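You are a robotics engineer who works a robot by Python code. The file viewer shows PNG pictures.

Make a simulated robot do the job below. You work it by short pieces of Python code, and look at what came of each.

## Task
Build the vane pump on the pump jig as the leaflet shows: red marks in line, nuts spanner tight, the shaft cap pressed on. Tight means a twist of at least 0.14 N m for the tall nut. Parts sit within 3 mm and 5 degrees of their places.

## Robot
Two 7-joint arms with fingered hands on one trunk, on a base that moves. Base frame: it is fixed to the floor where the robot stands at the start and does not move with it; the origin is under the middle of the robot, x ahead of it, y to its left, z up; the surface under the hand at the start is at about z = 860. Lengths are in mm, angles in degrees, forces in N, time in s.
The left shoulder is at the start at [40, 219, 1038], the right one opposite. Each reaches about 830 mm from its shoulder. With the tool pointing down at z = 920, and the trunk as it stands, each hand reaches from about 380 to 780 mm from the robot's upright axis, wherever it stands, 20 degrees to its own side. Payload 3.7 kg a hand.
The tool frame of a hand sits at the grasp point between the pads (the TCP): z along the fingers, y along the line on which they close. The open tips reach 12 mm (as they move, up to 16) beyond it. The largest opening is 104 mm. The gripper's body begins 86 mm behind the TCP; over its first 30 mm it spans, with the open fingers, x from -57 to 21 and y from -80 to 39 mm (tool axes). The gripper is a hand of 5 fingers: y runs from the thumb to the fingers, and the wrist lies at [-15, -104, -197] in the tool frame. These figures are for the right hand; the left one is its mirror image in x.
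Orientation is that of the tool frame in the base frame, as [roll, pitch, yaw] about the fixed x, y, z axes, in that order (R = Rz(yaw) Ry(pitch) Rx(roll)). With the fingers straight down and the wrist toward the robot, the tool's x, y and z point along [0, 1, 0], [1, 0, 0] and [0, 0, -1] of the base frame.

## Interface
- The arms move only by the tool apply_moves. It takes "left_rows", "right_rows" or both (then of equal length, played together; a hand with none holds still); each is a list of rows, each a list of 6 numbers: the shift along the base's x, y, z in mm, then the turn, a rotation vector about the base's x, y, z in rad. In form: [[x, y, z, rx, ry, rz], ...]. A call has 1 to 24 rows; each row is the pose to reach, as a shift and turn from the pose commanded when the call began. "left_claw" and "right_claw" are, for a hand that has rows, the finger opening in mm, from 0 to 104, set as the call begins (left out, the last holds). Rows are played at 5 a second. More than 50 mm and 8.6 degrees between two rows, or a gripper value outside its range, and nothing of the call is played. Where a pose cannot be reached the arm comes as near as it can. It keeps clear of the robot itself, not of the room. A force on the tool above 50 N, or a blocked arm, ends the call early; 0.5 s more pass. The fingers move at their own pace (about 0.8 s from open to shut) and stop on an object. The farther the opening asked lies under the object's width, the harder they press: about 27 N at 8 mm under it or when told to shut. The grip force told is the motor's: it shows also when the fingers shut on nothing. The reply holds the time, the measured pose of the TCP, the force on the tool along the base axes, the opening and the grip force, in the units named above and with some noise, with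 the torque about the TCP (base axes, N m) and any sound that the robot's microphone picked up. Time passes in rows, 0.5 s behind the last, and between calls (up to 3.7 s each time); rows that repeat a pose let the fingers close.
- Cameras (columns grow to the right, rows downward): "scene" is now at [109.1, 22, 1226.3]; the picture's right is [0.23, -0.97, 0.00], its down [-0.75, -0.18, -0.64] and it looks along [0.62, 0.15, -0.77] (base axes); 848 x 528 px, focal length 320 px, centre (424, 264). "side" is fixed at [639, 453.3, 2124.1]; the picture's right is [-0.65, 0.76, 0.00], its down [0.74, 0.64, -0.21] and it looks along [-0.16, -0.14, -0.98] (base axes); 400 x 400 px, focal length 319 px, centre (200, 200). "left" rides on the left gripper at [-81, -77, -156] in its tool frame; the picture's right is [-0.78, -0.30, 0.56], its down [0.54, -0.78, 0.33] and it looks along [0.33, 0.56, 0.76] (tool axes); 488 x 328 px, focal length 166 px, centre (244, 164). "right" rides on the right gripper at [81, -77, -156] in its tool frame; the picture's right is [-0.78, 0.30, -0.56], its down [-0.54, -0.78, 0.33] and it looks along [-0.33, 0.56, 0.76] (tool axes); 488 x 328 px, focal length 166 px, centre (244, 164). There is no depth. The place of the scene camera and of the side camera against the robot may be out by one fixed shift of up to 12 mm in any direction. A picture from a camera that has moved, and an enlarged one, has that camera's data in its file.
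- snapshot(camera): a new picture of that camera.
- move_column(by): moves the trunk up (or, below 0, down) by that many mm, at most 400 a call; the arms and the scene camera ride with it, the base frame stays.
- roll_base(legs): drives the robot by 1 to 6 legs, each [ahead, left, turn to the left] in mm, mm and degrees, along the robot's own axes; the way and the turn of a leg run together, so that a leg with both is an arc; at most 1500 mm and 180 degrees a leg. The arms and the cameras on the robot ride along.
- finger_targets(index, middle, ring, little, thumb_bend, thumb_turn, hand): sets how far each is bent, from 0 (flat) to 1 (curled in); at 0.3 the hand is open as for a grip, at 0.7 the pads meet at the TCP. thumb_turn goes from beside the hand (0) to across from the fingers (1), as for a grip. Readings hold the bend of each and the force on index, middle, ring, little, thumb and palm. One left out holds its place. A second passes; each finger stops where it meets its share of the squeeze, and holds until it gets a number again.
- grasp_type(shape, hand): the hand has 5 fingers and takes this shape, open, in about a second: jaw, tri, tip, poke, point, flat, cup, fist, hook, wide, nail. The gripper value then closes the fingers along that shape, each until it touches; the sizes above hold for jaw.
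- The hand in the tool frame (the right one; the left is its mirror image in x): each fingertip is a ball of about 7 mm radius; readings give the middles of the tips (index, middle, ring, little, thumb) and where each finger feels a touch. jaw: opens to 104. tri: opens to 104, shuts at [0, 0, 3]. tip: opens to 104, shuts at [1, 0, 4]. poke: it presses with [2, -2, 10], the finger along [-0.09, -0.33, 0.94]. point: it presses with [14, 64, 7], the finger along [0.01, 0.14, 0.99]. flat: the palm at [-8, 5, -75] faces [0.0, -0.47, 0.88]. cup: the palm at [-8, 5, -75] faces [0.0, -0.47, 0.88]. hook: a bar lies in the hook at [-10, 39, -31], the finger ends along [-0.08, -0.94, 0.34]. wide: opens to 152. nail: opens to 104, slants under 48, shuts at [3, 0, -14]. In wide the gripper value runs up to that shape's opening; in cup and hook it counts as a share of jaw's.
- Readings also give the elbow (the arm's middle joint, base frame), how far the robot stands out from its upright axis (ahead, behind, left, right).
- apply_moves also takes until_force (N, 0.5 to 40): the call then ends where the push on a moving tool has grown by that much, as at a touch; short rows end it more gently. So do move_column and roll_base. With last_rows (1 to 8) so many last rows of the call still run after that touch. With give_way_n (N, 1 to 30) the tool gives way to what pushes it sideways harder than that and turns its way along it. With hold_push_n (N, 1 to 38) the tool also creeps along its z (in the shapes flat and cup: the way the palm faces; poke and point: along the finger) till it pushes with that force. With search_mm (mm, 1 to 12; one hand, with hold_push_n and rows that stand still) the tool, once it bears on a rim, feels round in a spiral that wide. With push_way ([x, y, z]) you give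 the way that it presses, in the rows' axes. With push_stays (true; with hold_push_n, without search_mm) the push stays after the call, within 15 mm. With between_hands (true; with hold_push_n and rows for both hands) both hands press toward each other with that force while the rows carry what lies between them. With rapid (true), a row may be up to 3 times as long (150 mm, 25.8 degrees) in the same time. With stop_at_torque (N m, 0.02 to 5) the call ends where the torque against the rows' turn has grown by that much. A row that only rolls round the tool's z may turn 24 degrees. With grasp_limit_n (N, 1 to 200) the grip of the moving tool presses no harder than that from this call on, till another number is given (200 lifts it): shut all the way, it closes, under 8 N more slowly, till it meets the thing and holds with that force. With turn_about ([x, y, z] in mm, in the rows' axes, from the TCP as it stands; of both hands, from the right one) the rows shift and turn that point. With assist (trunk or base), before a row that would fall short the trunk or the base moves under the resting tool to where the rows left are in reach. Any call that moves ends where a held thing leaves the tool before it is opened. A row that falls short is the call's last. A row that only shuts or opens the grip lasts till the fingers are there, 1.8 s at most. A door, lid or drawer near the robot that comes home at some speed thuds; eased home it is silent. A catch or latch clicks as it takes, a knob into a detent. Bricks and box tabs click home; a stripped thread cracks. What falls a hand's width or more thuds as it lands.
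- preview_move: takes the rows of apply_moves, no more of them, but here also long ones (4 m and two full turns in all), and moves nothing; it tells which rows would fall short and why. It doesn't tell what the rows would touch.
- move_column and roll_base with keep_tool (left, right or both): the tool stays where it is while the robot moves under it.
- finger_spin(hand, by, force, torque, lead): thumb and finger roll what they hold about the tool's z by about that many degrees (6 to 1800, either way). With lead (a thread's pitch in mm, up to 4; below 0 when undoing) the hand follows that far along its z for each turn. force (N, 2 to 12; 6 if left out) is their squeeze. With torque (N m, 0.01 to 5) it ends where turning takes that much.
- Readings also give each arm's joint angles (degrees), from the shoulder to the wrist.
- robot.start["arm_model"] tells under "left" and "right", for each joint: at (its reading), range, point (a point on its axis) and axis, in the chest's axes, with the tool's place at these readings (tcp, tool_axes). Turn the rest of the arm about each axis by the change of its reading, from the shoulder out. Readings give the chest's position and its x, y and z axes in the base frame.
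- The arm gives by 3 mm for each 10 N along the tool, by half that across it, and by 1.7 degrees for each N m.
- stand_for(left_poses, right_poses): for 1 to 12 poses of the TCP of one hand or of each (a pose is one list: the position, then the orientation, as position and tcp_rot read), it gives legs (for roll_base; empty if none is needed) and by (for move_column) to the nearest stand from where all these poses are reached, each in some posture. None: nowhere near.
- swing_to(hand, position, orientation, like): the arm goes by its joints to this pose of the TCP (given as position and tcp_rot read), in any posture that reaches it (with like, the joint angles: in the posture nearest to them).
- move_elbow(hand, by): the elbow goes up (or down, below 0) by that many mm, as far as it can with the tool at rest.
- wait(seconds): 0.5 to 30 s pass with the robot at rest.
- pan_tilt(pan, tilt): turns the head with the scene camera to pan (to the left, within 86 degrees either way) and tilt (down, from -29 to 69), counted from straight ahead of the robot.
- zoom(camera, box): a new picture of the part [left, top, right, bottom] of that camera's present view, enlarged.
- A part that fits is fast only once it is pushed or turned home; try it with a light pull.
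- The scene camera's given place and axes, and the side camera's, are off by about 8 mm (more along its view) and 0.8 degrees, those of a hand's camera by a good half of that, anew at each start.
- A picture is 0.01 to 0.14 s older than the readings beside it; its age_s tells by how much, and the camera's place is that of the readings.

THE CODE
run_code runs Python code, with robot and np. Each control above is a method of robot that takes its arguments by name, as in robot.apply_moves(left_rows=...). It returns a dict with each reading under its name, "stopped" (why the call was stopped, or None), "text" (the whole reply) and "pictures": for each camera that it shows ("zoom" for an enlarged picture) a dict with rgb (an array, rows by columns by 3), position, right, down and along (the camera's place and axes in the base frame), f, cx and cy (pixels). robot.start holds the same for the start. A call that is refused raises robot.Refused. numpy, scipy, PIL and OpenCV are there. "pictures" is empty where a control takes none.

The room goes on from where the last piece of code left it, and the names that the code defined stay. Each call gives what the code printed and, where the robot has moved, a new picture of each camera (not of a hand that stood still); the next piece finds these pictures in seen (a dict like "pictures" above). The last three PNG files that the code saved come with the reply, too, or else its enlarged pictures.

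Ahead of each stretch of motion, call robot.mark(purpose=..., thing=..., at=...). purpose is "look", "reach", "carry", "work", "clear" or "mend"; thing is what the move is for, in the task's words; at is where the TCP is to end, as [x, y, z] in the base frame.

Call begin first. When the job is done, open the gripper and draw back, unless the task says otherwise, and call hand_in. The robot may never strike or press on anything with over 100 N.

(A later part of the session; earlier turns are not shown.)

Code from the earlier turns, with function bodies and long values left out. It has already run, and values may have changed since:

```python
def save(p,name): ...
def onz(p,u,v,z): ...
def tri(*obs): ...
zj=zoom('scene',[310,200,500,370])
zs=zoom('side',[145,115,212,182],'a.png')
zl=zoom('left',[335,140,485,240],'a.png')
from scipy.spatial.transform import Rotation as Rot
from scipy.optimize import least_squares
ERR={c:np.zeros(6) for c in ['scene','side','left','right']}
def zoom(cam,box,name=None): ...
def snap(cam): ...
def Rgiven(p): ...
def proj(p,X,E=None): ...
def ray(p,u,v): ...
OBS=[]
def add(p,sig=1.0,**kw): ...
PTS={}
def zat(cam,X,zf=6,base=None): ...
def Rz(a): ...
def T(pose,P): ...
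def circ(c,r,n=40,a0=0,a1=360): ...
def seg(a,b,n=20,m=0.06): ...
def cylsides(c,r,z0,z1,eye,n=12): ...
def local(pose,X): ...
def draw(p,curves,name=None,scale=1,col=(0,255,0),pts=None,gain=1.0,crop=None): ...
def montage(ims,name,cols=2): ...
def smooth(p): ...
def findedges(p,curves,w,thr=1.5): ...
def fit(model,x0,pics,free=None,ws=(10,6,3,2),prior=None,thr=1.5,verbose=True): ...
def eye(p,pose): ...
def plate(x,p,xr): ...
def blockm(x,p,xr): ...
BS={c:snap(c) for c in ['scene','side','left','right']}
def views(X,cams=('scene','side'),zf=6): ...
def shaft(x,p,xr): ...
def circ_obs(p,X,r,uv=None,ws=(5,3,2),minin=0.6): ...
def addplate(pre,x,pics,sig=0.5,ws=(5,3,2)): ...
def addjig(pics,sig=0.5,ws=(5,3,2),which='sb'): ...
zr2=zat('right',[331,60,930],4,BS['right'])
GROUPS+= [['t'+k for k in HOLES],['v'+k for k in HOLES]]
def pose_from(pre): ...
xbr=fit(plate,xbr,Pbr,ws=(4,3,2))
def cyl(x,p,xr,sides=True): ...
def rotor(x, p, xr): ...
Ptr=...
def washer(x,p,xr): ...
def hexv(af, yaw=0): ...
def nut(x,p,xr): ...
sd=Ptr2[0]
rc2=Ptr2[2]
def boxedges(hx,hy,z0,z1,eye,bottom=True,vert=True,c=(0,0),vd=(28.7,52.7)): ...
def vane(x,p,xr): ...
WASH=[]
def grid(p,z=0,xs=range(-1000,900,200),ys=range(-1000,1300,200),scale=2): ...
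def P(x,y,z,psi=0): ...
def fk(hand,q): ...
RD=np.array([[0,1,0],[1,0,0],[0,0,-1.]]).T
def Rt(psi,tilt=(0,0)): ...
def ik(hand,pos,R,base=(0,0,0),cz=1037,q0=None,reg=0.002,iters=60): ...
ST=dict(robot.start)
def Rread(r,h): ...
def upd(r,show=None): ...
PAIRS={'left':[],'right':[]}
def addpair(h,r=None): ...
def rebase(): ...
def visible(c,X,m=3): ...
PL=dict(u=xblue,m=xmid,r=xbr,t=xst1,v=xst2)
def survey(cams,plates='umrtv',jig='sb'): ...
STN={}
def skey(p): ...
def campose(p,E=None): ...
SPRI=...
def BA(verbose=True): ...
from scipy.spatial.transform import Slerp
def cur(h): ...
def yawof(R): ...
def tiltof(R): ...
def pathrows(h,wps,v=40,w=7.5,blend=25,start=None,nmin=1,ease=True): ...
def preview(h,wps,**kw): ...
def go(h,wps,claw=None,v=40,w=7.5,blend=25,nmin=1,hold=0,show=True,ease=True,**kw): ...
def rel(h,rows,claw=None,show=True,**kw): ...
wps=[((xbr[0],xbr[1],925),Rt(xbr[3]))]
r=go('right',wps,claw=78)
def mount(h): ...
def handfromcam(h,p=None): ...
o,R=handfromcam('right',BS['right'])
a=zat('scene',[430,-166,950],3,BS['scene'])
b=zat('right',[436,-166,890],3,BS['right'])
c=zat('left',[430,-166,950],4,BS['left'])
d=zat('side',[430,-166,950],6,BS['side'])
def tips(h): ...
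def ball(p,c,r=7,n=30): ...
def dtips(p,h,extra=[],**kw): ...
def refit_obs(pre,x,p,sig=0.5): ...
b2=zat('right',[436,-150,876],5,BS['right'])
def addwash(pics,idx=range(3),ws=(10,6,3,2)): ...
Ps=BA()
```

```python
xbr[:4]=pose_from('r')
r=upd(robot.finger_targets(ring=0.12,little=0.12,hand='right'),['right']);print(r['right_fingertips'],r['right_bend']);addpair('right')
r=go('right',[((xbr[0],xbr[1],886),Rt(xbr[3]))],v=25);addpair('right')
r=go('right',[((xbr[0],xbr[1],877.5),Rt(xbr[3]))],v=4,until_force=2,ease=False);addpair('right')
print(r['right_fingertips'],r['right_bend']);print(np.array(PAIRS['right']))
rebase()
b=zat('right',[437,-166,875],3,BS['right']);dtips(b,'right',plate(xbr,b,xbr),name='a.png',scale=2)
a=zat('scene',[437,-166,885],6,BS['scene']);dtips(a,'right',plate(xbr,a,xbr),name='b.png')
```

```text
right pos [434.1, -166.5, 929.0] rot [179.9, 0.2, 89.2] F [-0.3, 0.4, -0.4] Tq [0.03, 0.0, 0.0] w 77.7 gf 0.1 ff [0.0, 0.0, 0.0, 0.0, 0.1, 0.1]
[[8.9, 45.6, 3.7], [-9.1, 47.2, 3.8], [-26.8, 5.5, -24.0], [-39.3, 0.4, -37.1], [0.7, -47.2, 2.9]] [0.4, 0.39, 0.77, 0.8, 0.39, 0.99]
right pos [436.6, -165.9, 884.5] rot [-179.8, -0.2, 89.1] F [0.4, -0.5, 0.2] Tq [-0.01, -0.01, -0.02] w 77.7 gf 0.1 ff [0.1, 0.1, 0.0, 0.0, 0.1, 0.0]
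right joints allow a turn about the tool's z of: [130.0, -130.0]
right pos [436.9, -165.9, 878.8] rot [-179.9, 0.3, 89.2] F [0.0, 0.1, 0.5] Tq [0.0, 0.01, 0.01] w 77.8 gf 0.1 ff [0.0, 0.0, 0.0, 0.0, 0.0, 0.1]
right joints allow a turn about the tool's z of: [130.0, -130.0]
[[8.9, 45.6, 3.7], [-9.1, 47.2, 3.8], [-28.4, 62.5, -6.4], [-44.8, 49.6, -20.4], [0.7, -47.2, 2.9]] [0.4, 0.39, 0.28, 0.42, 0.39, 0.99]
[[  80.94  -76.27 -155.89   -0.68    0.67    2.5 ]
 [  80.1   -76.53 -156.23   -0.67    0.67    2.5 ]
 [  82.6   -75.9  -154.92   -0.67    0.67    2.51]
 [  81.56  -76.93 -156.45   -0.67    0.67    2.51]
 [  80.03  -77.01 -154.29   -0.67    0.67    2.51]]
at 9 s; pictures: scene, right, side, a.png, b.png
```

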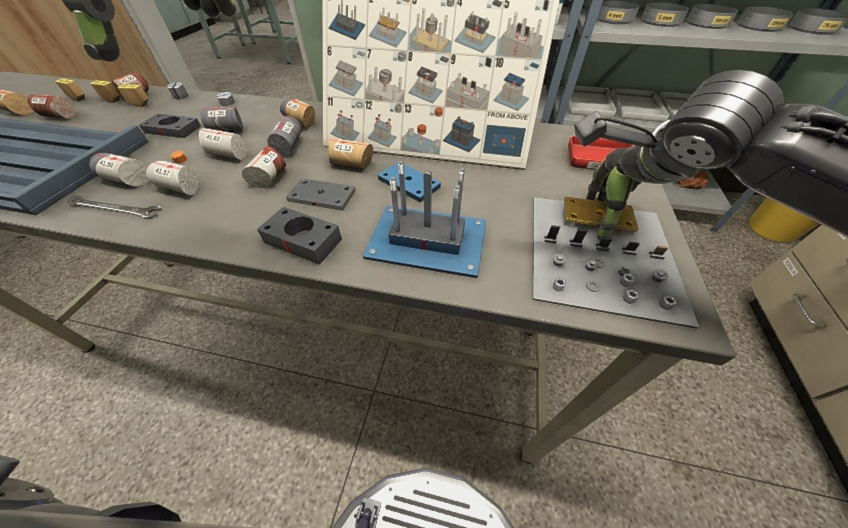

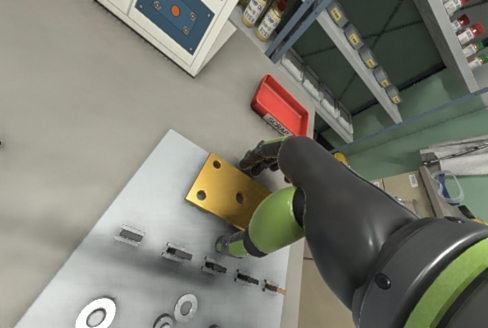

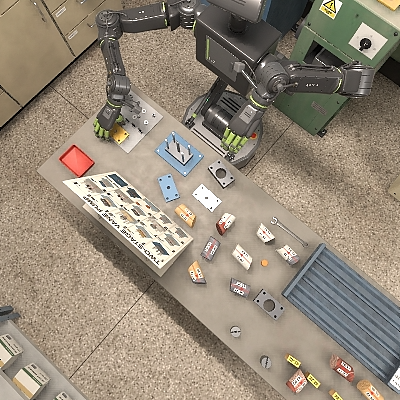

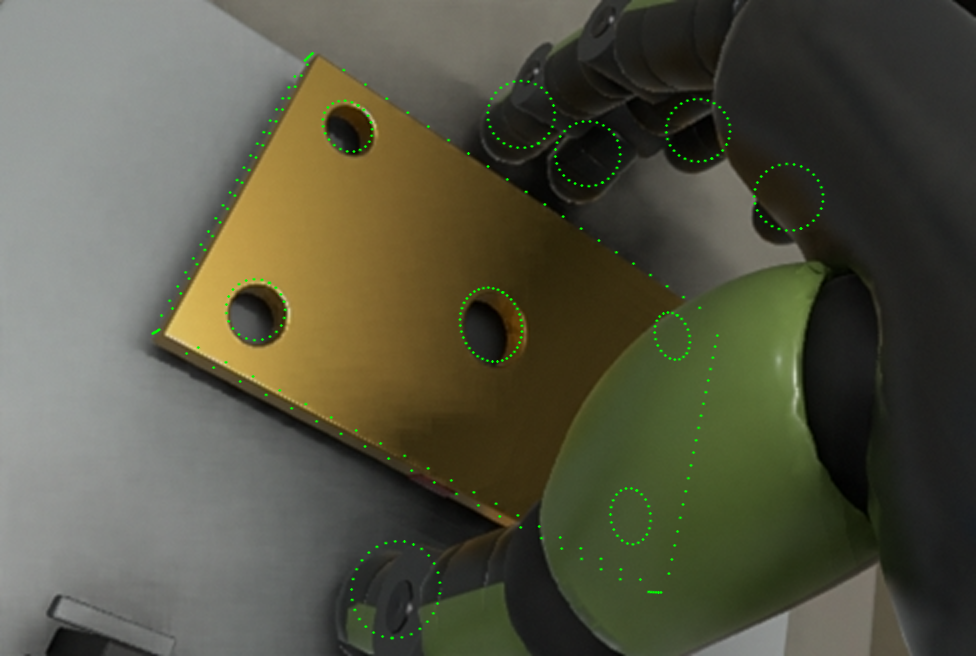

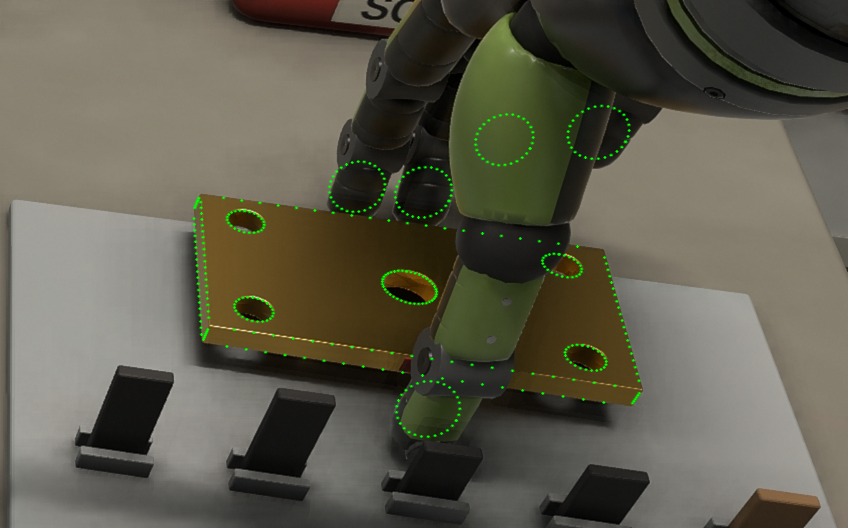

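```python
o,R=handfromcam('right');print(o,yawof(R),tiltof(R))
r=upd(robot.finger_targets(index=0.62,middle=0.62,thumb_bend=0.62,hand='right'),['right']);print(r['text'])
o,R=handfromcam('right');print(o,yawof(R),tiltof(R))
```

```text
[ 436.45 -166.86  877.53] -0.901274805319071 [-0.23  0.03]
right pos [436.0, -166.5, 879.4] rot [179.9, 0.2, 89.2] F [-0.4, 0.4, 4.6] Tq [-0.03, 0.04, 0.0] w 52.4 gf 18.2 ff [10.4, 8.6, 0.1, 0.1, 17.1, 0.1]
clock: 10.1
left_position: [230.5, 269.9, 1153.0]
left_tcp_rot: [-179.8, 0.2, 90.2]
left_ft_force: [-0.2, -0.7, -0.1]
left_mean force: [-0.16, -0.1, -0.04]
left_wrist_torque: [0.0, 0.02, -0.02]
left_width: 103.7
left_finger_force: 0.1
left_shape: jaw
left_bend: [0.3, 0.3, 0.3, 0.3, 0.3, 0.97]
left_finger forces: [0.0, 0.0, 0.0, 0.0, 0.0, 0.0]
left_fingertips: [[-7.3, 58.9, 3.4], [10.9, 58.8, 4.0], [28.2, 59.9, 0.8], [42.3, 57.6, -19.8], [-0.2, -59.5, 2.2]]
left_joint angles: [4.9, 130.3, 36.8, 109.4, 121.1, -77.4, 39.4]
left_elbow: [-93.5, 455.2, 1255.6]
right_position: [436.0, -166.5, 879.4]
right_tcp_rot: [179.9, 0.2, 89.2]
right_ft_force: [-0.4, 0.4, 4.6]
right_mean force: [0.04, -0.07, 1.59]
right_wrist_torque: [-0.03, 0.04, 0.0]
right_width: 52.4
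right_finger_force: 18.2
right_shape: fingers
right_bend: [0.46, 0.47, 0.13, 0.24, 0.36, 0.98]
right_finger forces: [10.4, 8.6, 0.1, 0.1, 17.1, 0.1]
right_fingertips: [[7.1, 37.4, 4.7], [-11.8, 35.4, 6.7], [-29.6, 82.7, -10.4], [-47.9, 63.0, -23.7], [4.2, -30.8, 5.8]]
right_touch: [[7.9, 32.3, 4.7], [-11.0, 31.8, 7.7], -, -, [3.9, -25.6, 5.9]]
right_joint angles: [88.3, 41.5, -80.8, 99.5, 58.3, -78.8, 59.5]
right_elbow: [161.5, -413.8, 1034.2]
trunk travel left (down, up): [-275.0, 196.0]
robot x, y, heading: [-129.8, 0.7, -0.0]
stands out: [659.0, 409.0, 534.0, 484.0]
chest position: [-129.2, 0.5, 1040.8]
chest axes: [[1.0, 0.001, -0.0005], [-0.001, 1.0, -0.0006], [0.0005, 0.0006, 1.0]]
head pan, tilt: [13.4, 50.5]
[ 436.55 -166.44  879.36] -0.7777702063719054 [-0.28 -0.09]
at 10 s; pictures: scene, right, side
```

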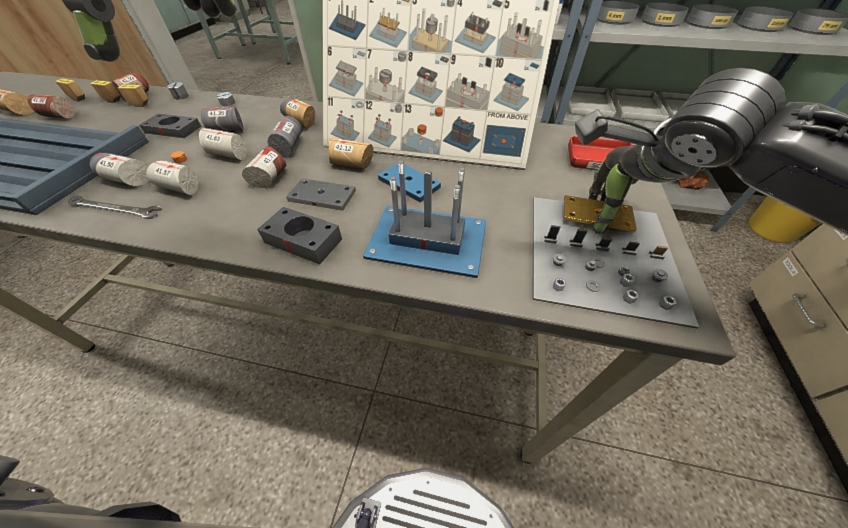

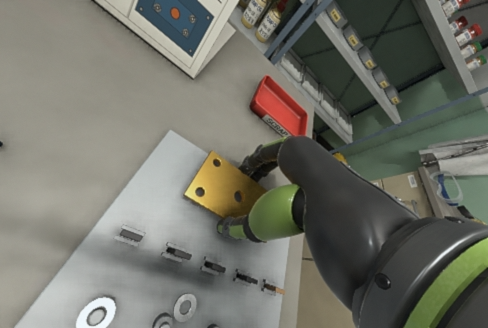

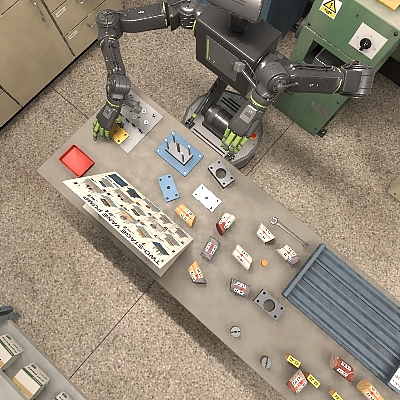

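```python
def plate6(x,p,xr):
    # x,y,z(top),yaw,rx,ry,th,rc,ex
    th,rc,ex=x[6:9];e=eye(p,xr[:6])
    cs=boxedges(28.7,52.7,-th,0,e)+[circ((a*19,b*41,0),4.82,24) for a in(-1,1) for b in(-1,1)]+[circ((ex,0,0),rc,40)]
    return [T(x[:6],c) for c in cs]
rebase()
b=zat('right',[437,-156,875],3.5,BS['right']);a=zat('scene',[437,-166,880],6,BS['scene']);c=zat('left',[437,-166,880],6,BS['left'])
x=fit(plate6,[*xbr[:4],0,0,5.9,6.8,0],[a,b,c],free=range(6),ws=(14,10,6,3,2))
montage([draw(a,plate6(x,a,x)),draw(b,plate6(x,b,x),scale=1.6),draw(c,plate6(x,c,x),scale=1.6)],'a.png')
```

```text
fit [ 437.3  -163.7   877.96   -3.58   -0.21   -0.56    5.9     6.8     0.  ] n 355 med 0.4 inl 0.86
at 10 s; pictures: a.png
```

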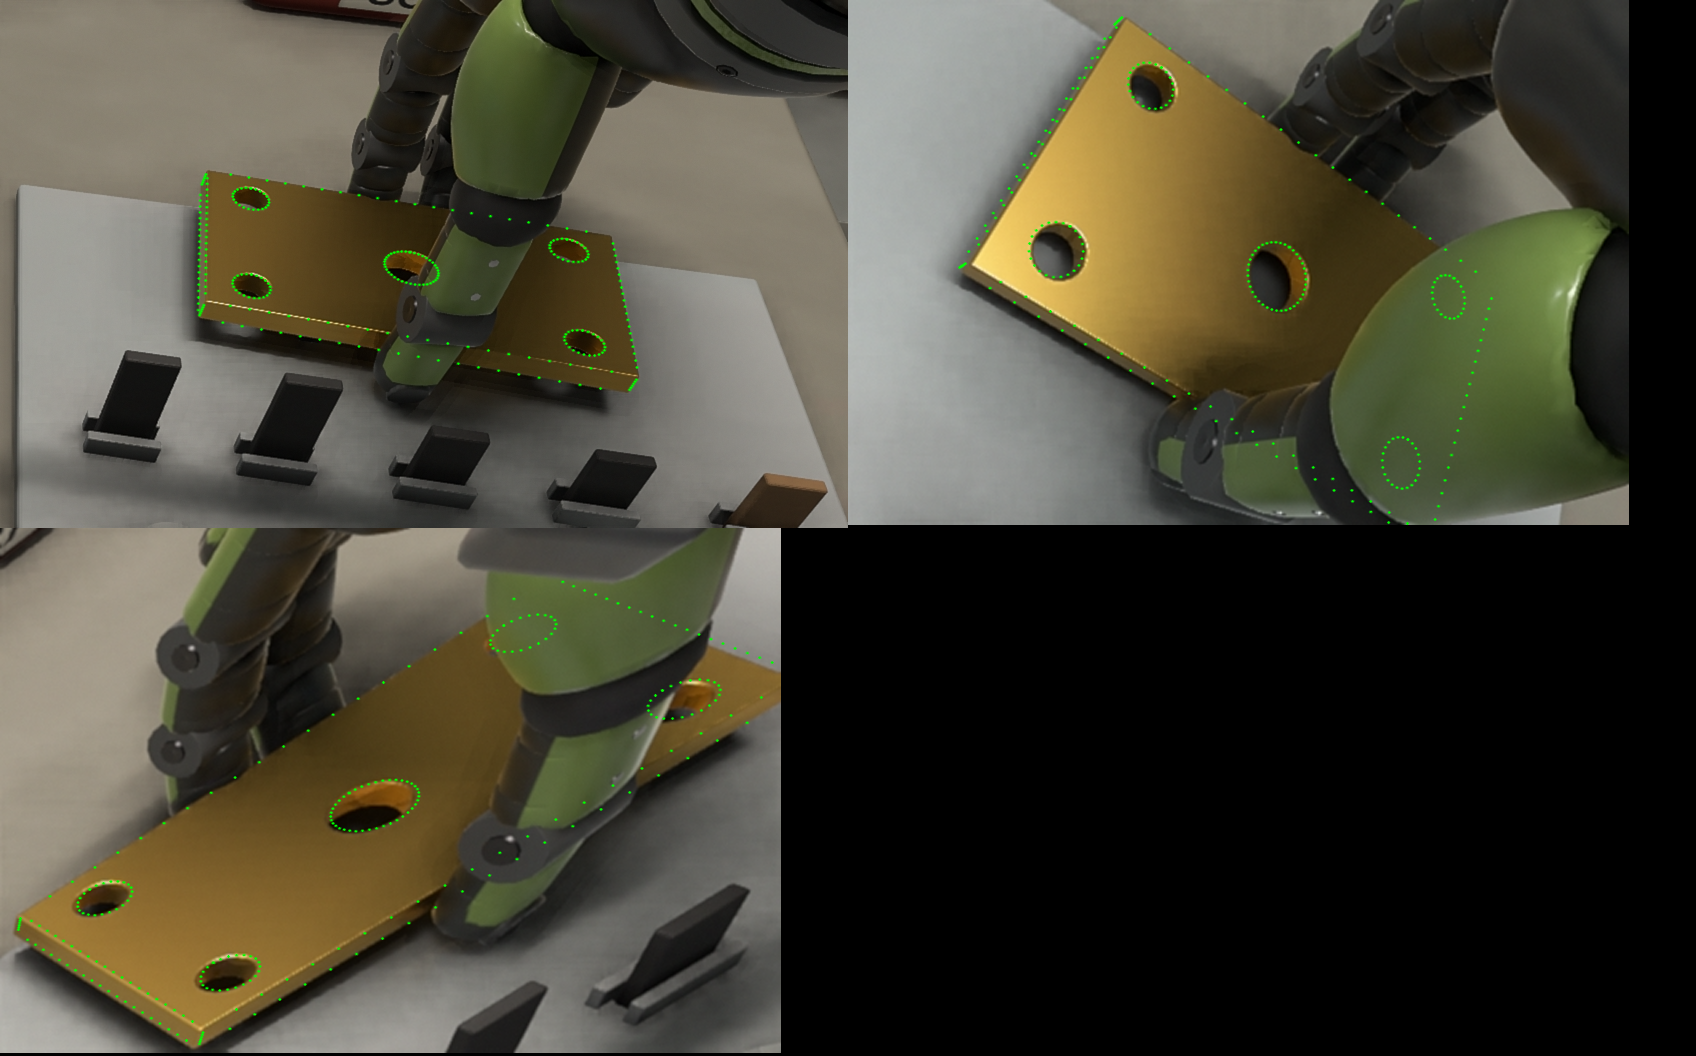

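```python
def Hm(p,R): M=np.eye(4);M[:3,:3]=R;M[:3,3]=p;return M
def pose2H(x):
    R=Rz(x[3])
    if len(x)>4: R=Rot.from_rotvec(np.radians([x[4],x[5],0])).as_matrix()@R
    return Hm(x[:3],R)
def H2pose(M):
    R=M[:3,:3];z=R[:,2];ax=np.cross([0,0,1],z);s=np.linalg.norm(ax);rv=ax/s*np.arctan2(s,z[2]) if s>1e-9 else np.zeros(3)
    Y=Rot.from_rotvec(-rv).as_matrix()@R
    return np.r_[M[:3,3],np.degrees(np.arctan2(Y[1,0],Y[0,0])),np.degrees(rv[:2])]
def handH(h,cam=True): return Hm(*(handfromcam(h) if cam else cur(h)))
GR=np.linalg.inv(handH('right'))@pose2H(x[:6])   # part in tool
JIG=np.array(pose_from('s'))
def toolfor(partpose,G): M=pose2H(partpose)@np.linalg.inv(G);return M[:3,3],M[:3,:3]
p,R=toolfor([JIG[0],JIG[1],998,JIG[3]],GR);print(p,yawof(R),tiltof(R))
R=Rt(yawof(R))
o=cur('right')[0]
wps=[(o+[0,0,45],None),((400,-70,1012),R),((p[0],p[1]-15,1012),R),(p,R)]
preview('right',wps,v=32)
robot.mark(purpose='carry',thing='brass plate',at=[float(p[0]),float(p[1]),925])
r=go('right',wps,v=32,hold=1);addpair('right');print(r['right_fingertips'],r['right_touch'])
```

```text
[332.18  92.63 999.4 ] 2.8506804991843837 [-0.1   0.47]
13 rows
every row is in reach
right fingertips at the last pose, as now bent (base frame): [[371.0, 101.0, 992.0], [371.0, 82.0, 990.0], [418.0, 67.0, 1008.0], [399.0, 49.0, 1021.0], [303.0, 95.0, 991.0]]
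right pos [334.9, 92.2, 997.2] rot [-179.9, -0.1, 92.7] F [0.0, -0.5, -3.2] Tq [0.02, 0.03, 0.03] w 52.4 gf 16.6 ff [9.8, 6.6, 0.0, 0.0, 16.5, 0.0]
right joints allow a turn about the tool's z of: [60.0, -140.0]
[[7.0, 35.6, 4.9], [-11.8, 35.4, 6.7], [-30.3, 84.3, -10.7], [-47.9, 63.0, -23.7], [3.5, -30.9, 6.4]] [[8.1, 31.7, 5.4], [-11.9, 32.0, 7.3], None, None, [3.1, -26.7, 5.4]]
at 14 s; pictures: scene, right, side
```

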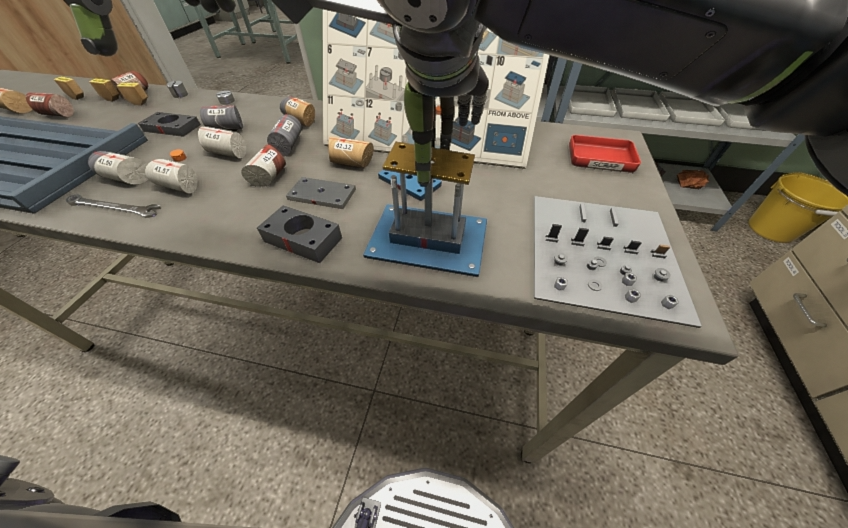

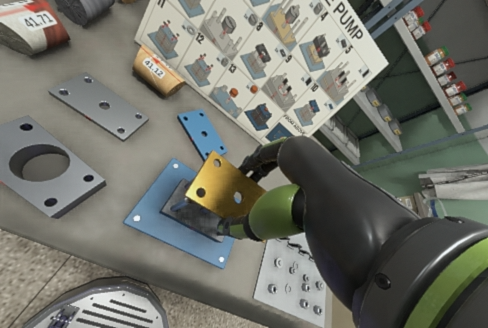

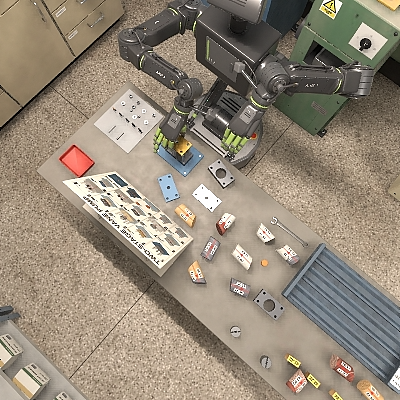

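```python
def basem(x,p,xr):
    e=eye(p,xr[:4]);hx,hy=x[4:6]
    return [T(x[:4],c) for c in boxedges(hx,hy,-8,0,e,bottom=False,vert=False)]
JIG=np.array(pose_from('s'));ZB=JIG[2]-90.5
xbase=fit(basem,[JIG[0],JIG[1],ZB-22.5,0,60,85],[zj,zl,zs,zr2],ws=(10,6,3,2))
STACK=[0.0]   # height of the stack over the block
def jigcurves(p,p0=None):
    pose=[JIG[0],JIG[1],ZB,JIG[3]];e=eye(p,pose) if p0 is None else p0;h=STACK[0]
    cs=boxedges(28.55,52.6,-22.5,0,e) if h==0 else boxedges(28.65,52.7,-22.5,h,e)
    for a in(-1,1):
        for b in(-1,1):
            if h<60: cs+=cylsides((a*19,b*41),3.81,h+3,70,e,16)
            cs+=[circ((a*19,b*41,90.5),2.98,24)]
    cs=[T(pose,c) for c in cs]
    cs+=[circ(PTS[n],4.0,24) for n in('bNL','bNR','bFL','bFR')]
    return cs+[T(xbase[:4],c) for c in boxedges(*xbase[4:6],-8,0,e,bottom=False,vert=False)]
def reloc(pics,curves=None,ws=(8,5,3,2),verbose=True,pri=1.5):
    G={}
    for p in pics: G.setdefault(skey(p),[]).append(p)
    for k,ps in G.items():
        if k[0]=='side': continue
        y=STN.get(k,np.zeros(6)).copy()
        for w in ws:
            C=[(curves or jigcurves)(p) for p in ps];D=[findedges(p,c,w,2.0) for p,c in zip(ps,C)];C=[np.concatenate(c) for c in C]
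            def f(y):
                E=dict(ERR);E[k]=y
                return np.concatenate([((proj(p,c,E)-Q)*N).sum(1)[ok] for p,c,(Q,N,ok) in zip(ps,C,D)]+[2*y/(SPRI[k[0]]*pri)])
            s=least_squares(f,y,loss='cauchy',f_scale=max(w/4,0.6));y=s.x;STN[k]=y
        if verbose: print('reloc',k[0],y,'n',len(s.fun),'med',np.median(np.abs(s.fun)).round(2),'inl',(np.abs(s.fun)<1).mean().round(2))
def jigviews(cams,zc=975,low=True,zf=None):
    rebase();near=[];far=[]
    for c in cams:
        X=[JIG[0],JIG[1],zc]
        if not visible(c,X): print('not visible',c);continue
        d=np.linalg.norm(campose(BS[c])[0]-X)
        near.append(zat(c,X,zf or (6 if d>300 else 3.5),BS[c]))
        if low and c!='side': far.append(zat(c,[JIG[0],JIG[1],890],4 if c=='scene' else 3,BS[c]))
    return near,far
near,far=jigviews(['scene','right','left'])
reloc(near+far)
x0=H2pose(handH('right')@GR);print(x0)
x=fit(plate6,[*x0,5.9,6.8,0],near,free=range(6),ws=(14,10,6,3,2))
print('JIG',JIG)
def showfit(pics,cf,name='a.png',cols=2,gain=1.0):
    montage([draw(p,cf(p),scale=1 if p['cam']=='scene' else 1.6 if p['cam']!='side' else 1.3,gain=gain) for p in pics],name,cols)
showfit(near+far[1:2],lambda p:jigcurves(p)+plate6(x,p,x))
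```

```text
fit [332.81  95.3  863.09   0.11  59.3   84.33] n 166 med 0.11 inl 0.96
reloc scene [-0.19  0.03  0.69  0.03  0.02 -0.01] n 428 med 0.23 inl 0.91
reloc right [-0.07 -0.76  0.95  0.03 -0.01  0.01] n 362 med 0.31 inl 0.9
reloc left [-0.2  -0.06 -0.34 -0.01 -0.    0.03] n 367 med 0.18 inl 0.95
[334.65  95.23 995.93  -0.24   0.2   -0.35]
fit [335.7   94.25 993.83   0.36   3.27  -1.42   5.9    6.8    0.  ] n 378 med 0.26 inl 0.94
JIG [332.74  95.42 978.88   0.05]
at 14 s; pictures: a.png
```

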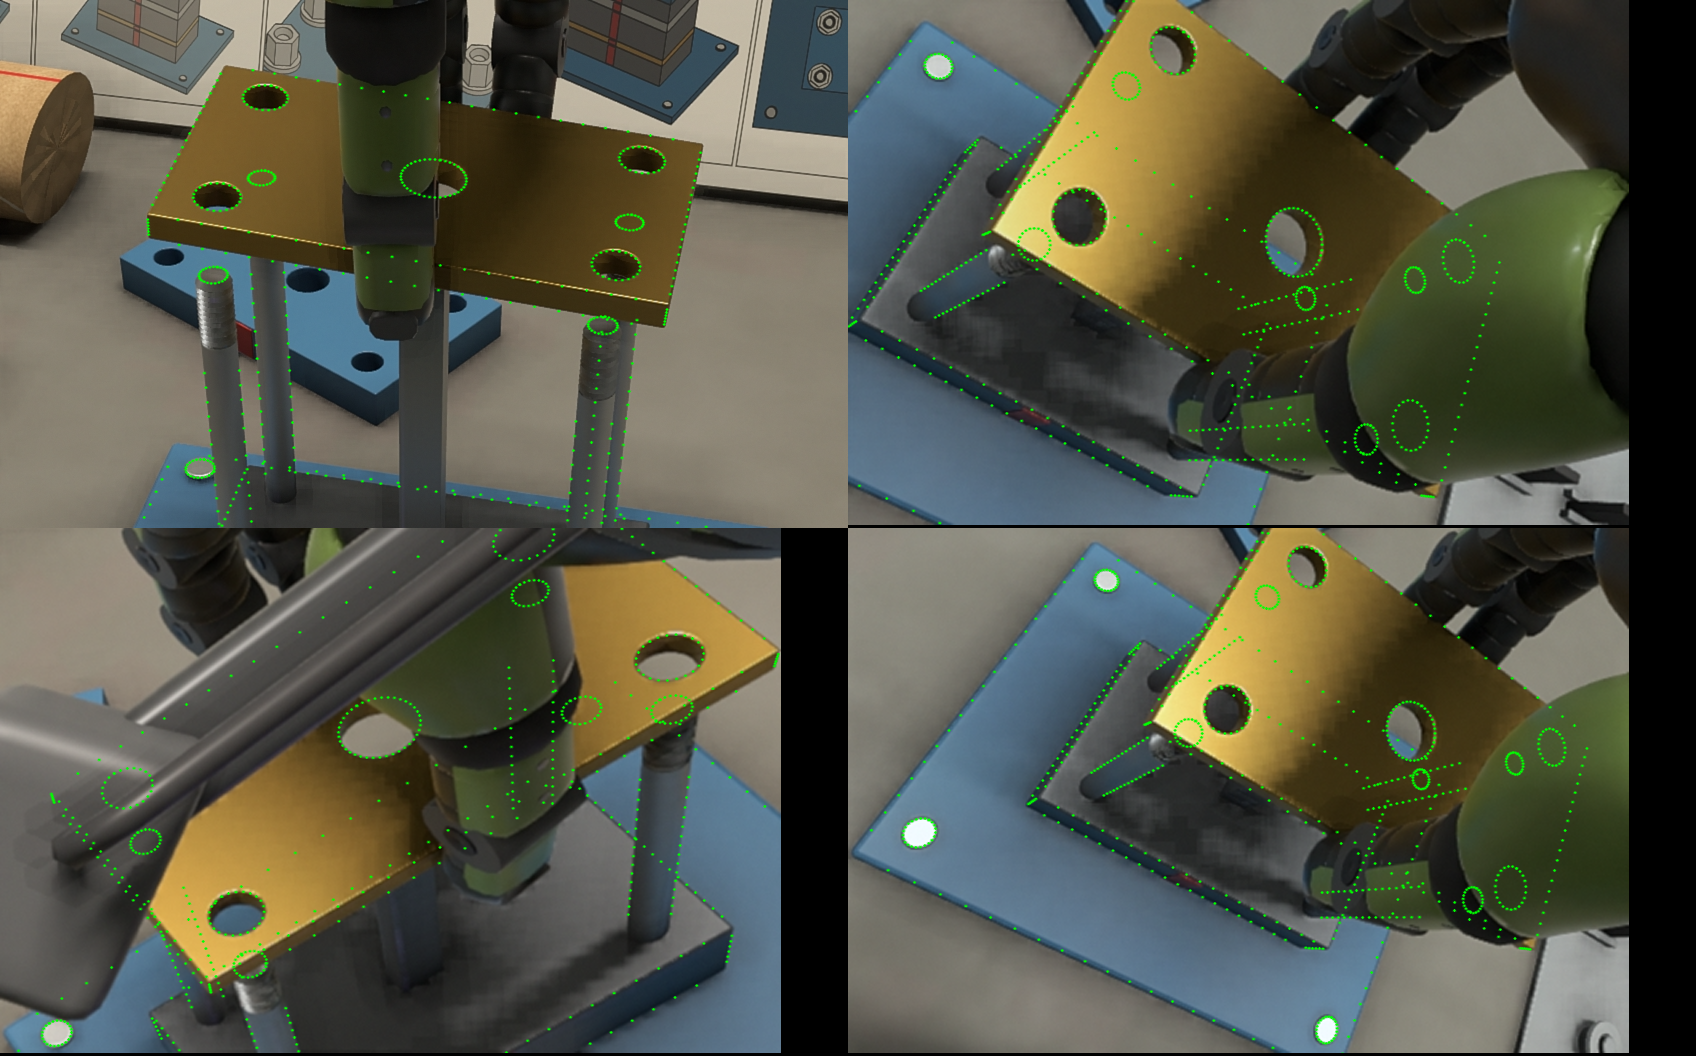

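```python
def delta(h,x,tgt):
    D=pose2H(tgt)@np.linalg.inv(pose2H(x));o=cur(h)[0]
    return np.r_[D[:3,:3]@o+D[:3,3]-o,Rot.from_matrix(D[:3,:3]).as_rotvec()]
def steps(d,n): return [np.array(d)*(i+1)/n for i in range(n)]
tg=[JIG[0],JIG[1],989.5,JIG[3],0,0]
d=delta('right',x[:6],tg);print(d)
r=rel('right',steps(d,2)+[d]);addpair('right')
near,far=jigviews(['scene','right','left']);reloc(near+far)
x=fit(plate6,[*tg,5.9,6.8,0],near,free=range(6),ws=(10,6,3,2));print(x[:6]-tg)
showfit(near,lambda p:jigcurves(p)+plate6(x,p,x))
```

```text
[-2.89  1.36 -4.2  -0.06  0.02 -0.01]
right pos [330.5, 93.2, 992.3] rot [-178.4, 2.9, 92.6] F [-0.9, 0.6, -2.3] Tq [0.02, -0.01, -0.01] w 52.4 gf 16.6 ff [9.9, 6.6, 0.0, 0.0, 16.5, 0.0]
right joints allow a turn about the tool's z of: [60.0, -140.0]
reloc scene [-0.53 -0.5   0.44 -0.03  0.04 -0.  ] n 352 med 0.26 inl 0.93
reloc right [-1.37 -1.74 -0.96 -0.01  0.05 -0.02] n 399 med 0.33 inl 0.95
reloc left [-0.17  0.07 -0.03 -0.    0.02  0.02] n 370 med 0.22 inl 0.94
fit [332.21  95.47 989.41   0.33   0.07  -0.09   5.9    6.8    0.  ] n 374 med 0.29 inl 0.94
[-0.53  0.06 -0.09  0.28  0.07 -0.09]
at 15 s; pictures: scene, right, side, a.png
```

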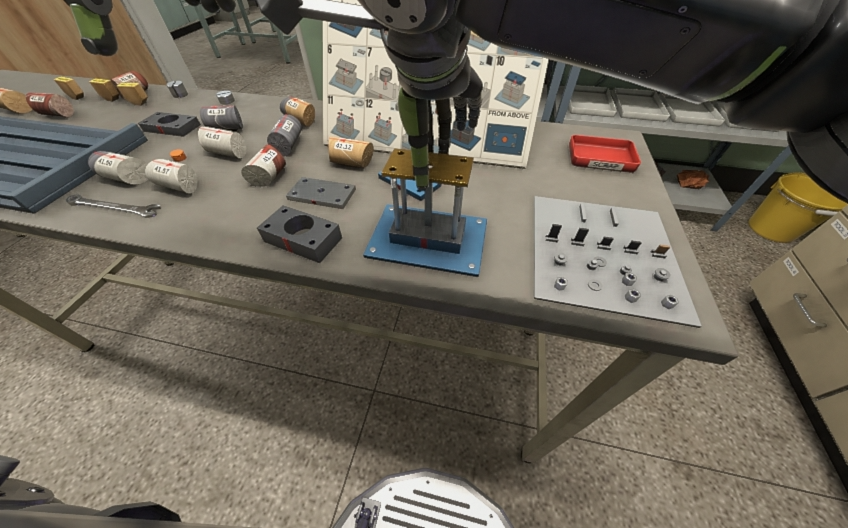

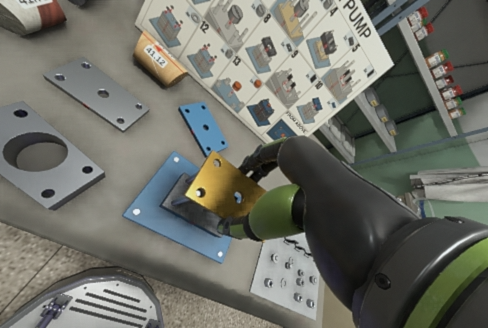

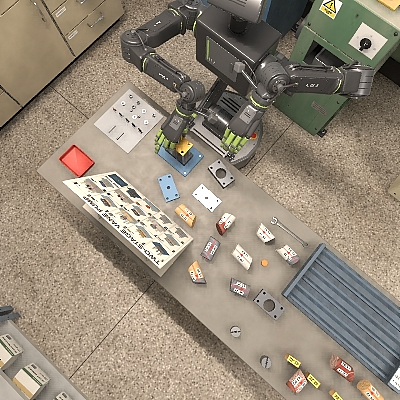

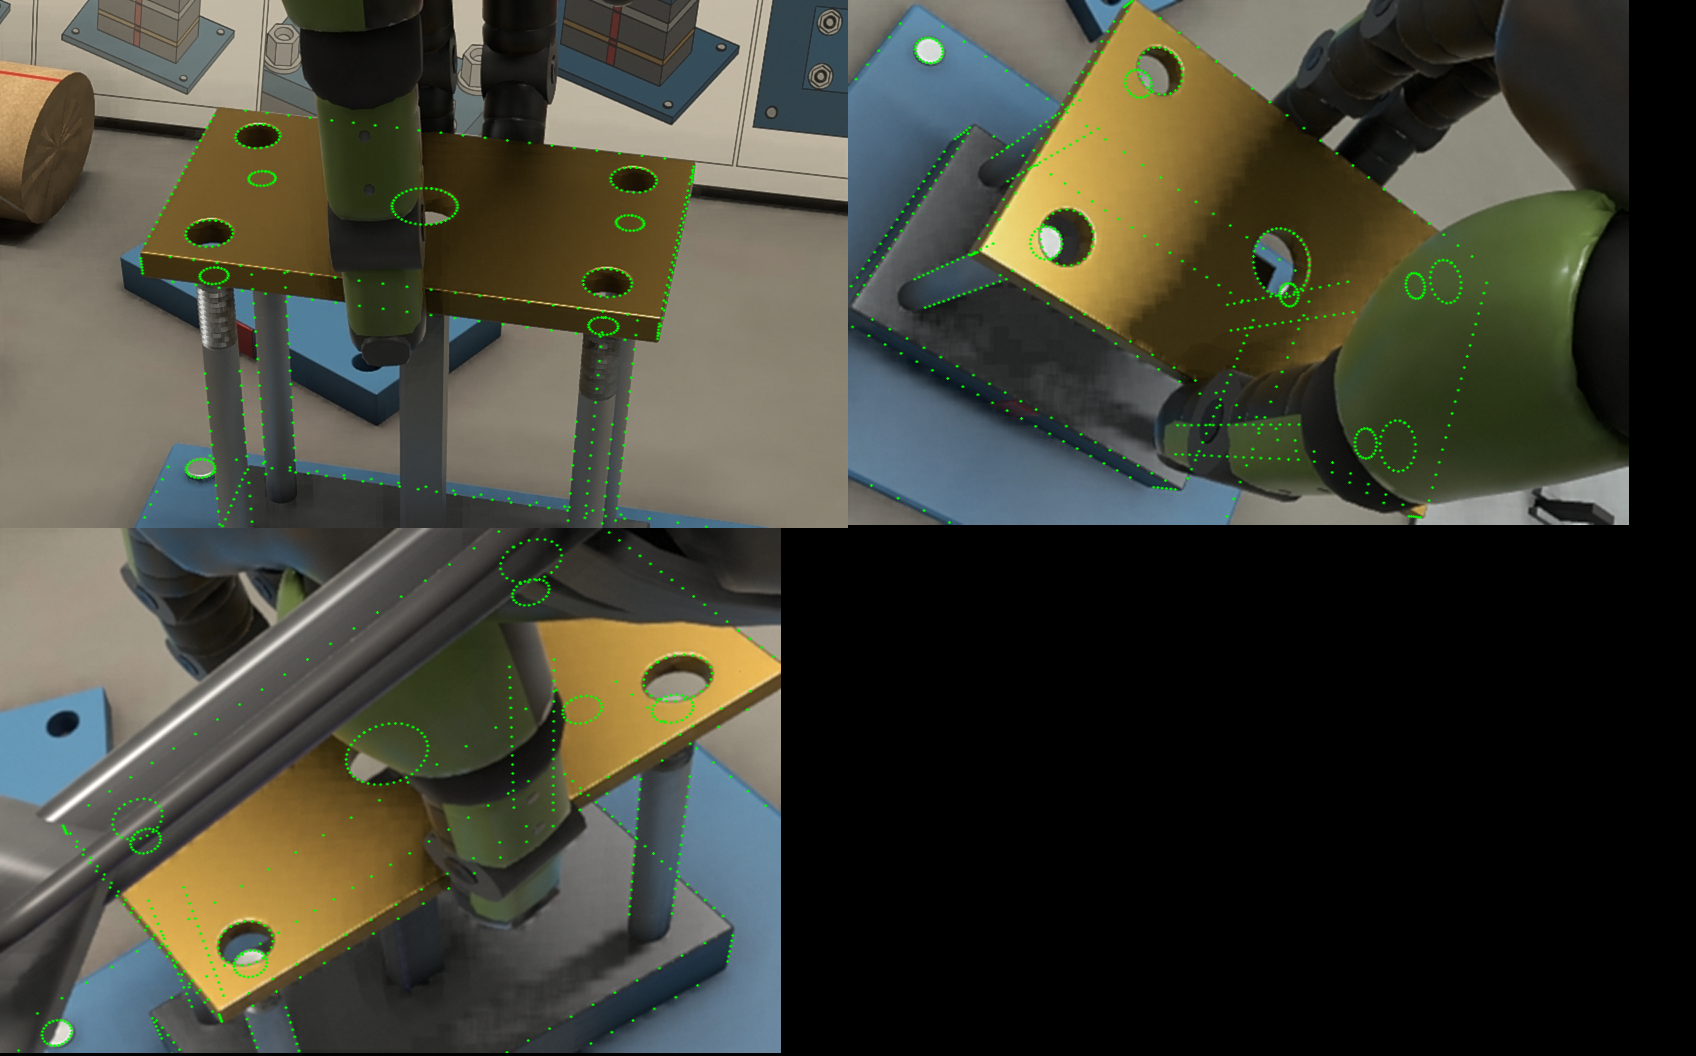

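```python
d=delta('right',x[:6],[JIG[0],JIG[1],x[2],JIG[3],0,0])
rows=[d+[0,0,-z,0,0,0] for z in [2,4.5,7,10,14,19,24,29,34,39,44,49,54,58]]
r=rel('right',rows,until_force=3)
rebase();a=zat('scene',[JIG[0],JIG[1],955],4,BS['scene']);b=zat('right',[JIG[0],JIG[1],950],2.5,BS['right']);c=zat('left',[JIG[0],JIG[1],960],5,BS['left'])
showfit([a,b,c],lambda p:[circ((JIG[0]+i*19,JIG[1]+j*41,JIG[2]),3,24) for i in(-1,1) for j in(-1,1)])
```

```text
right pos [331.5, 95.6, 971.1] rot [-178.3, 3.0, 92.2] F [-0.9, 0.1, -3.0] Tq [-0.05, -0.01, 0.02] w 52.6 gf 16.9 ff [9.7, 6.6, 0.0, 0.0, 16.5, 0.0]
STOPPED: stopped in row 8 (right hand): the force on the tool changed by as much as was asked; the commanded pose now lies on the row's line, as far along as the tool got
right joints allow a turn about the tool's z of: [60.0, -140.0] | stopped in row 8 (right hand): the force on the tool changed by as much as was asked; the commanded pose now lies on the row's line, as far along as the tool got
at 17 s; pictures: scene, right, side, a.png
```

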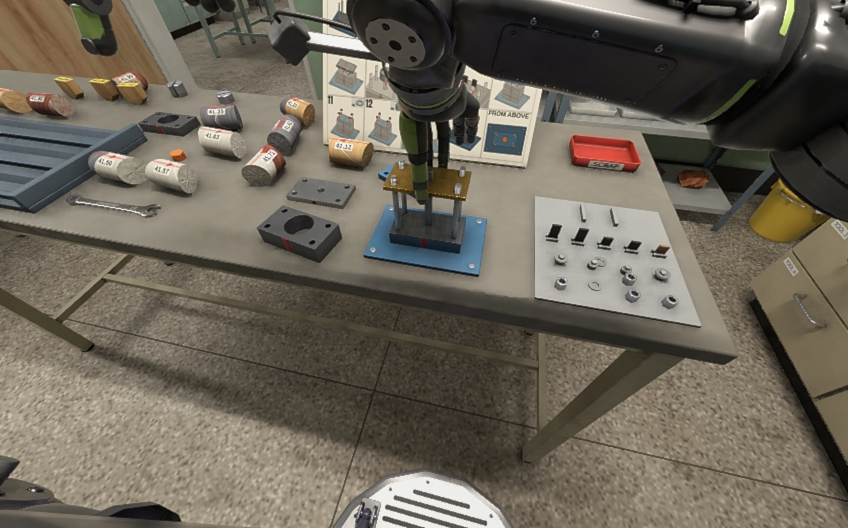

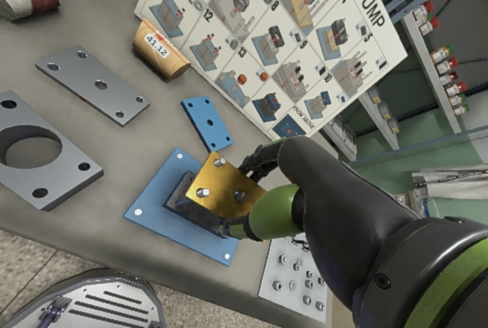

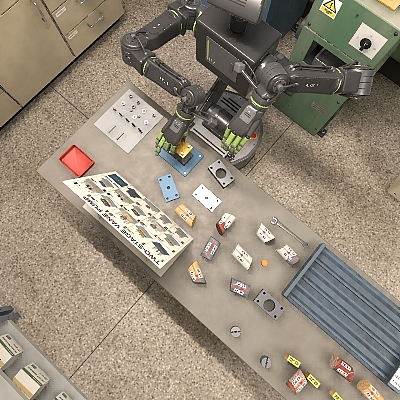

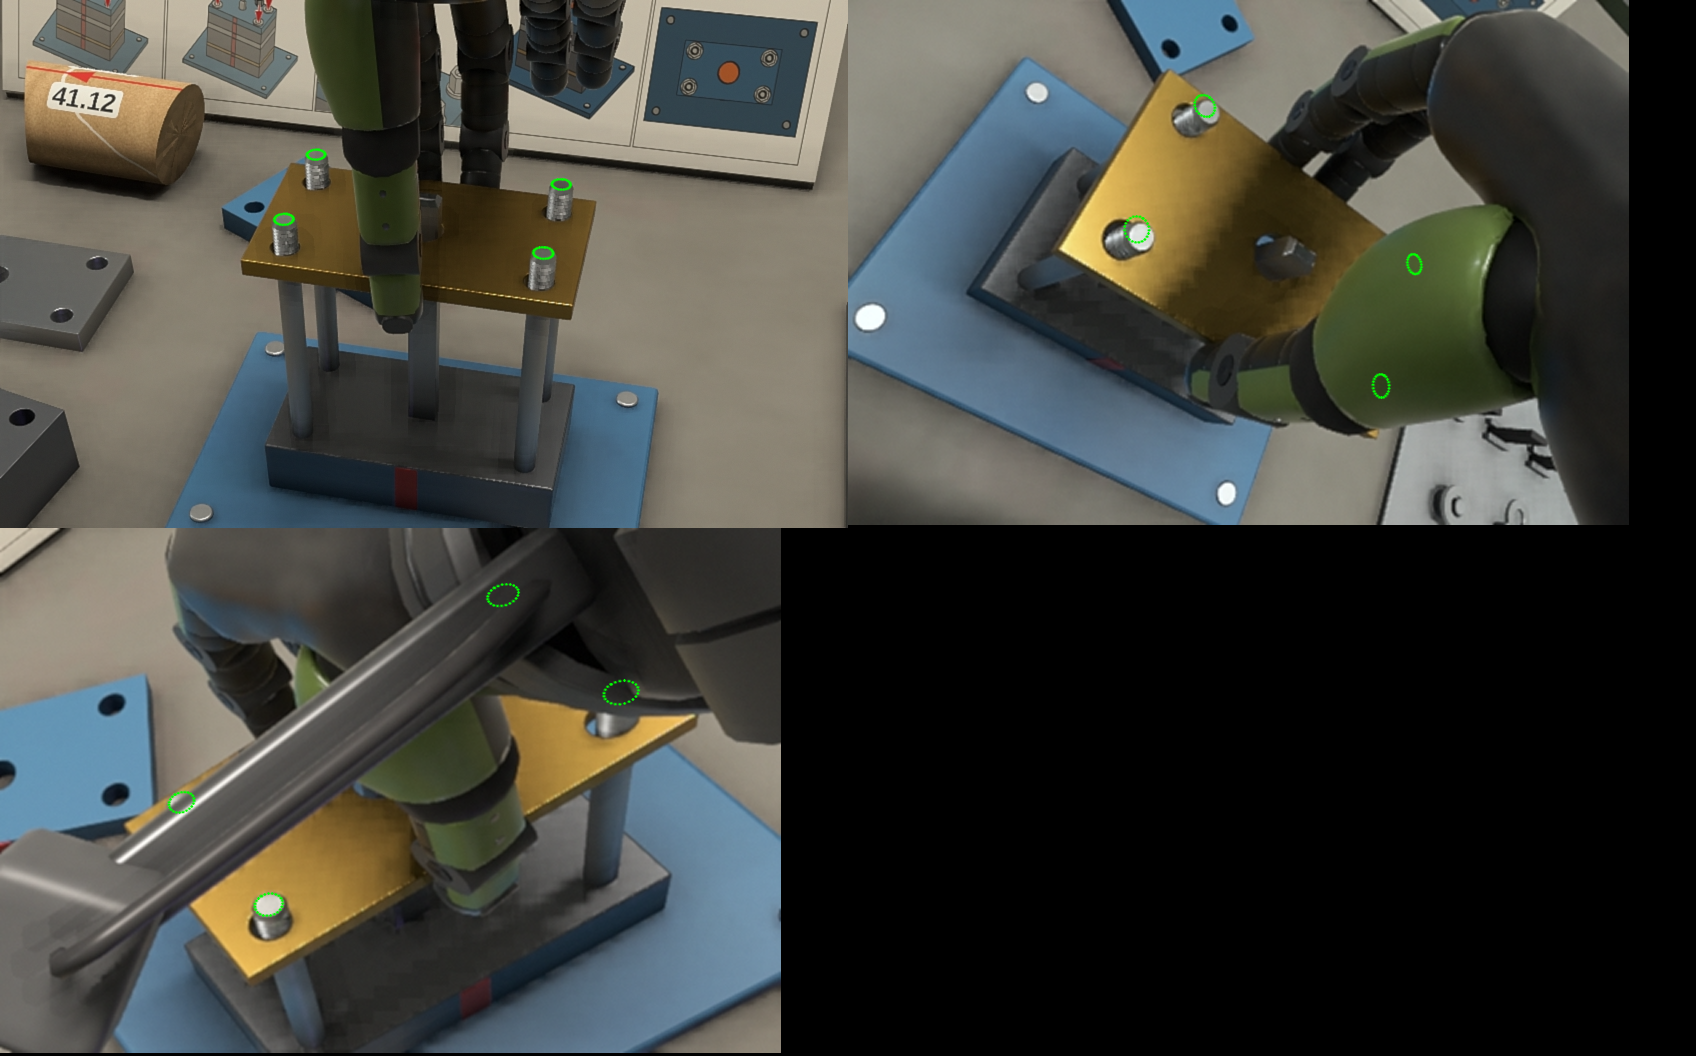

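```python
near,far=jigviews(['scene','right','left'],965);reloc(near+far)
x=fit(plate6,[JIG[0],JIG[1],968,0,0,0,5.9,6.8,0],near,free=range(6),ws=(10,6,3,2))
d=delta('right',x[:6],[JIG[0],JIG[1],x[2],JIG[3],0,0]);print(d)
rows=[d+[0,0,-z,0,0,0] for z in [3,7,11,16,21,26,31,35,39,42]]
r=rel('right',rows,until_force=5)
rebase();a=zat('scene',[JIG[0],JIG[1],955],4,BS['scene']);b=zat('right',[JIG[0],JIG[1],950],2.5,BS['right']);c=zat('left',[JIG[0],JIG[1],960],5,BS['left'])
showfit([a,b,c],lambda p:[circ((JIG[0]+i*19,JIG[1]+j*41,JIG[2]),3,24) for i in(-1,1) for j in(-1,1)])
```

```text
reloc scene [-0.27 -0.08  0.68  0.    0.02  0.01] n 463 med 0.2 inl 0.95
reloc right [-1.14 -1.67  0.6  -0.01 -0.01  0.05] n 383 med 0.24 inl 0.96
reloc left [-0.17 -0.23  0.07 -0.02  0.03  0.06] n 397 med 0.2 inl 0.94
fit [333.45  96.14 967.68  -0.01   0.2   -0.03   5.9    6.8    0.  ] n 352 med 0.3 inl 0.91
[-0.71 -0.72  0.   -0.    0.    0.  ]
right pos [331.2, 93.6, 929.1] rot [-178.5, 3.5, 92.1] F [-0.1, 0.7, -2.9] Tq [0.01, 0.02, 0.0] w 52.6 gf 16.4 ff [9.9, 6.7, 0.0, 0.0, 16.4, 0.0]
right joints allow a turn about the tool's z of: [60.0, -150.0]
at 19 s; pictures: scene, right, side, a.png
```

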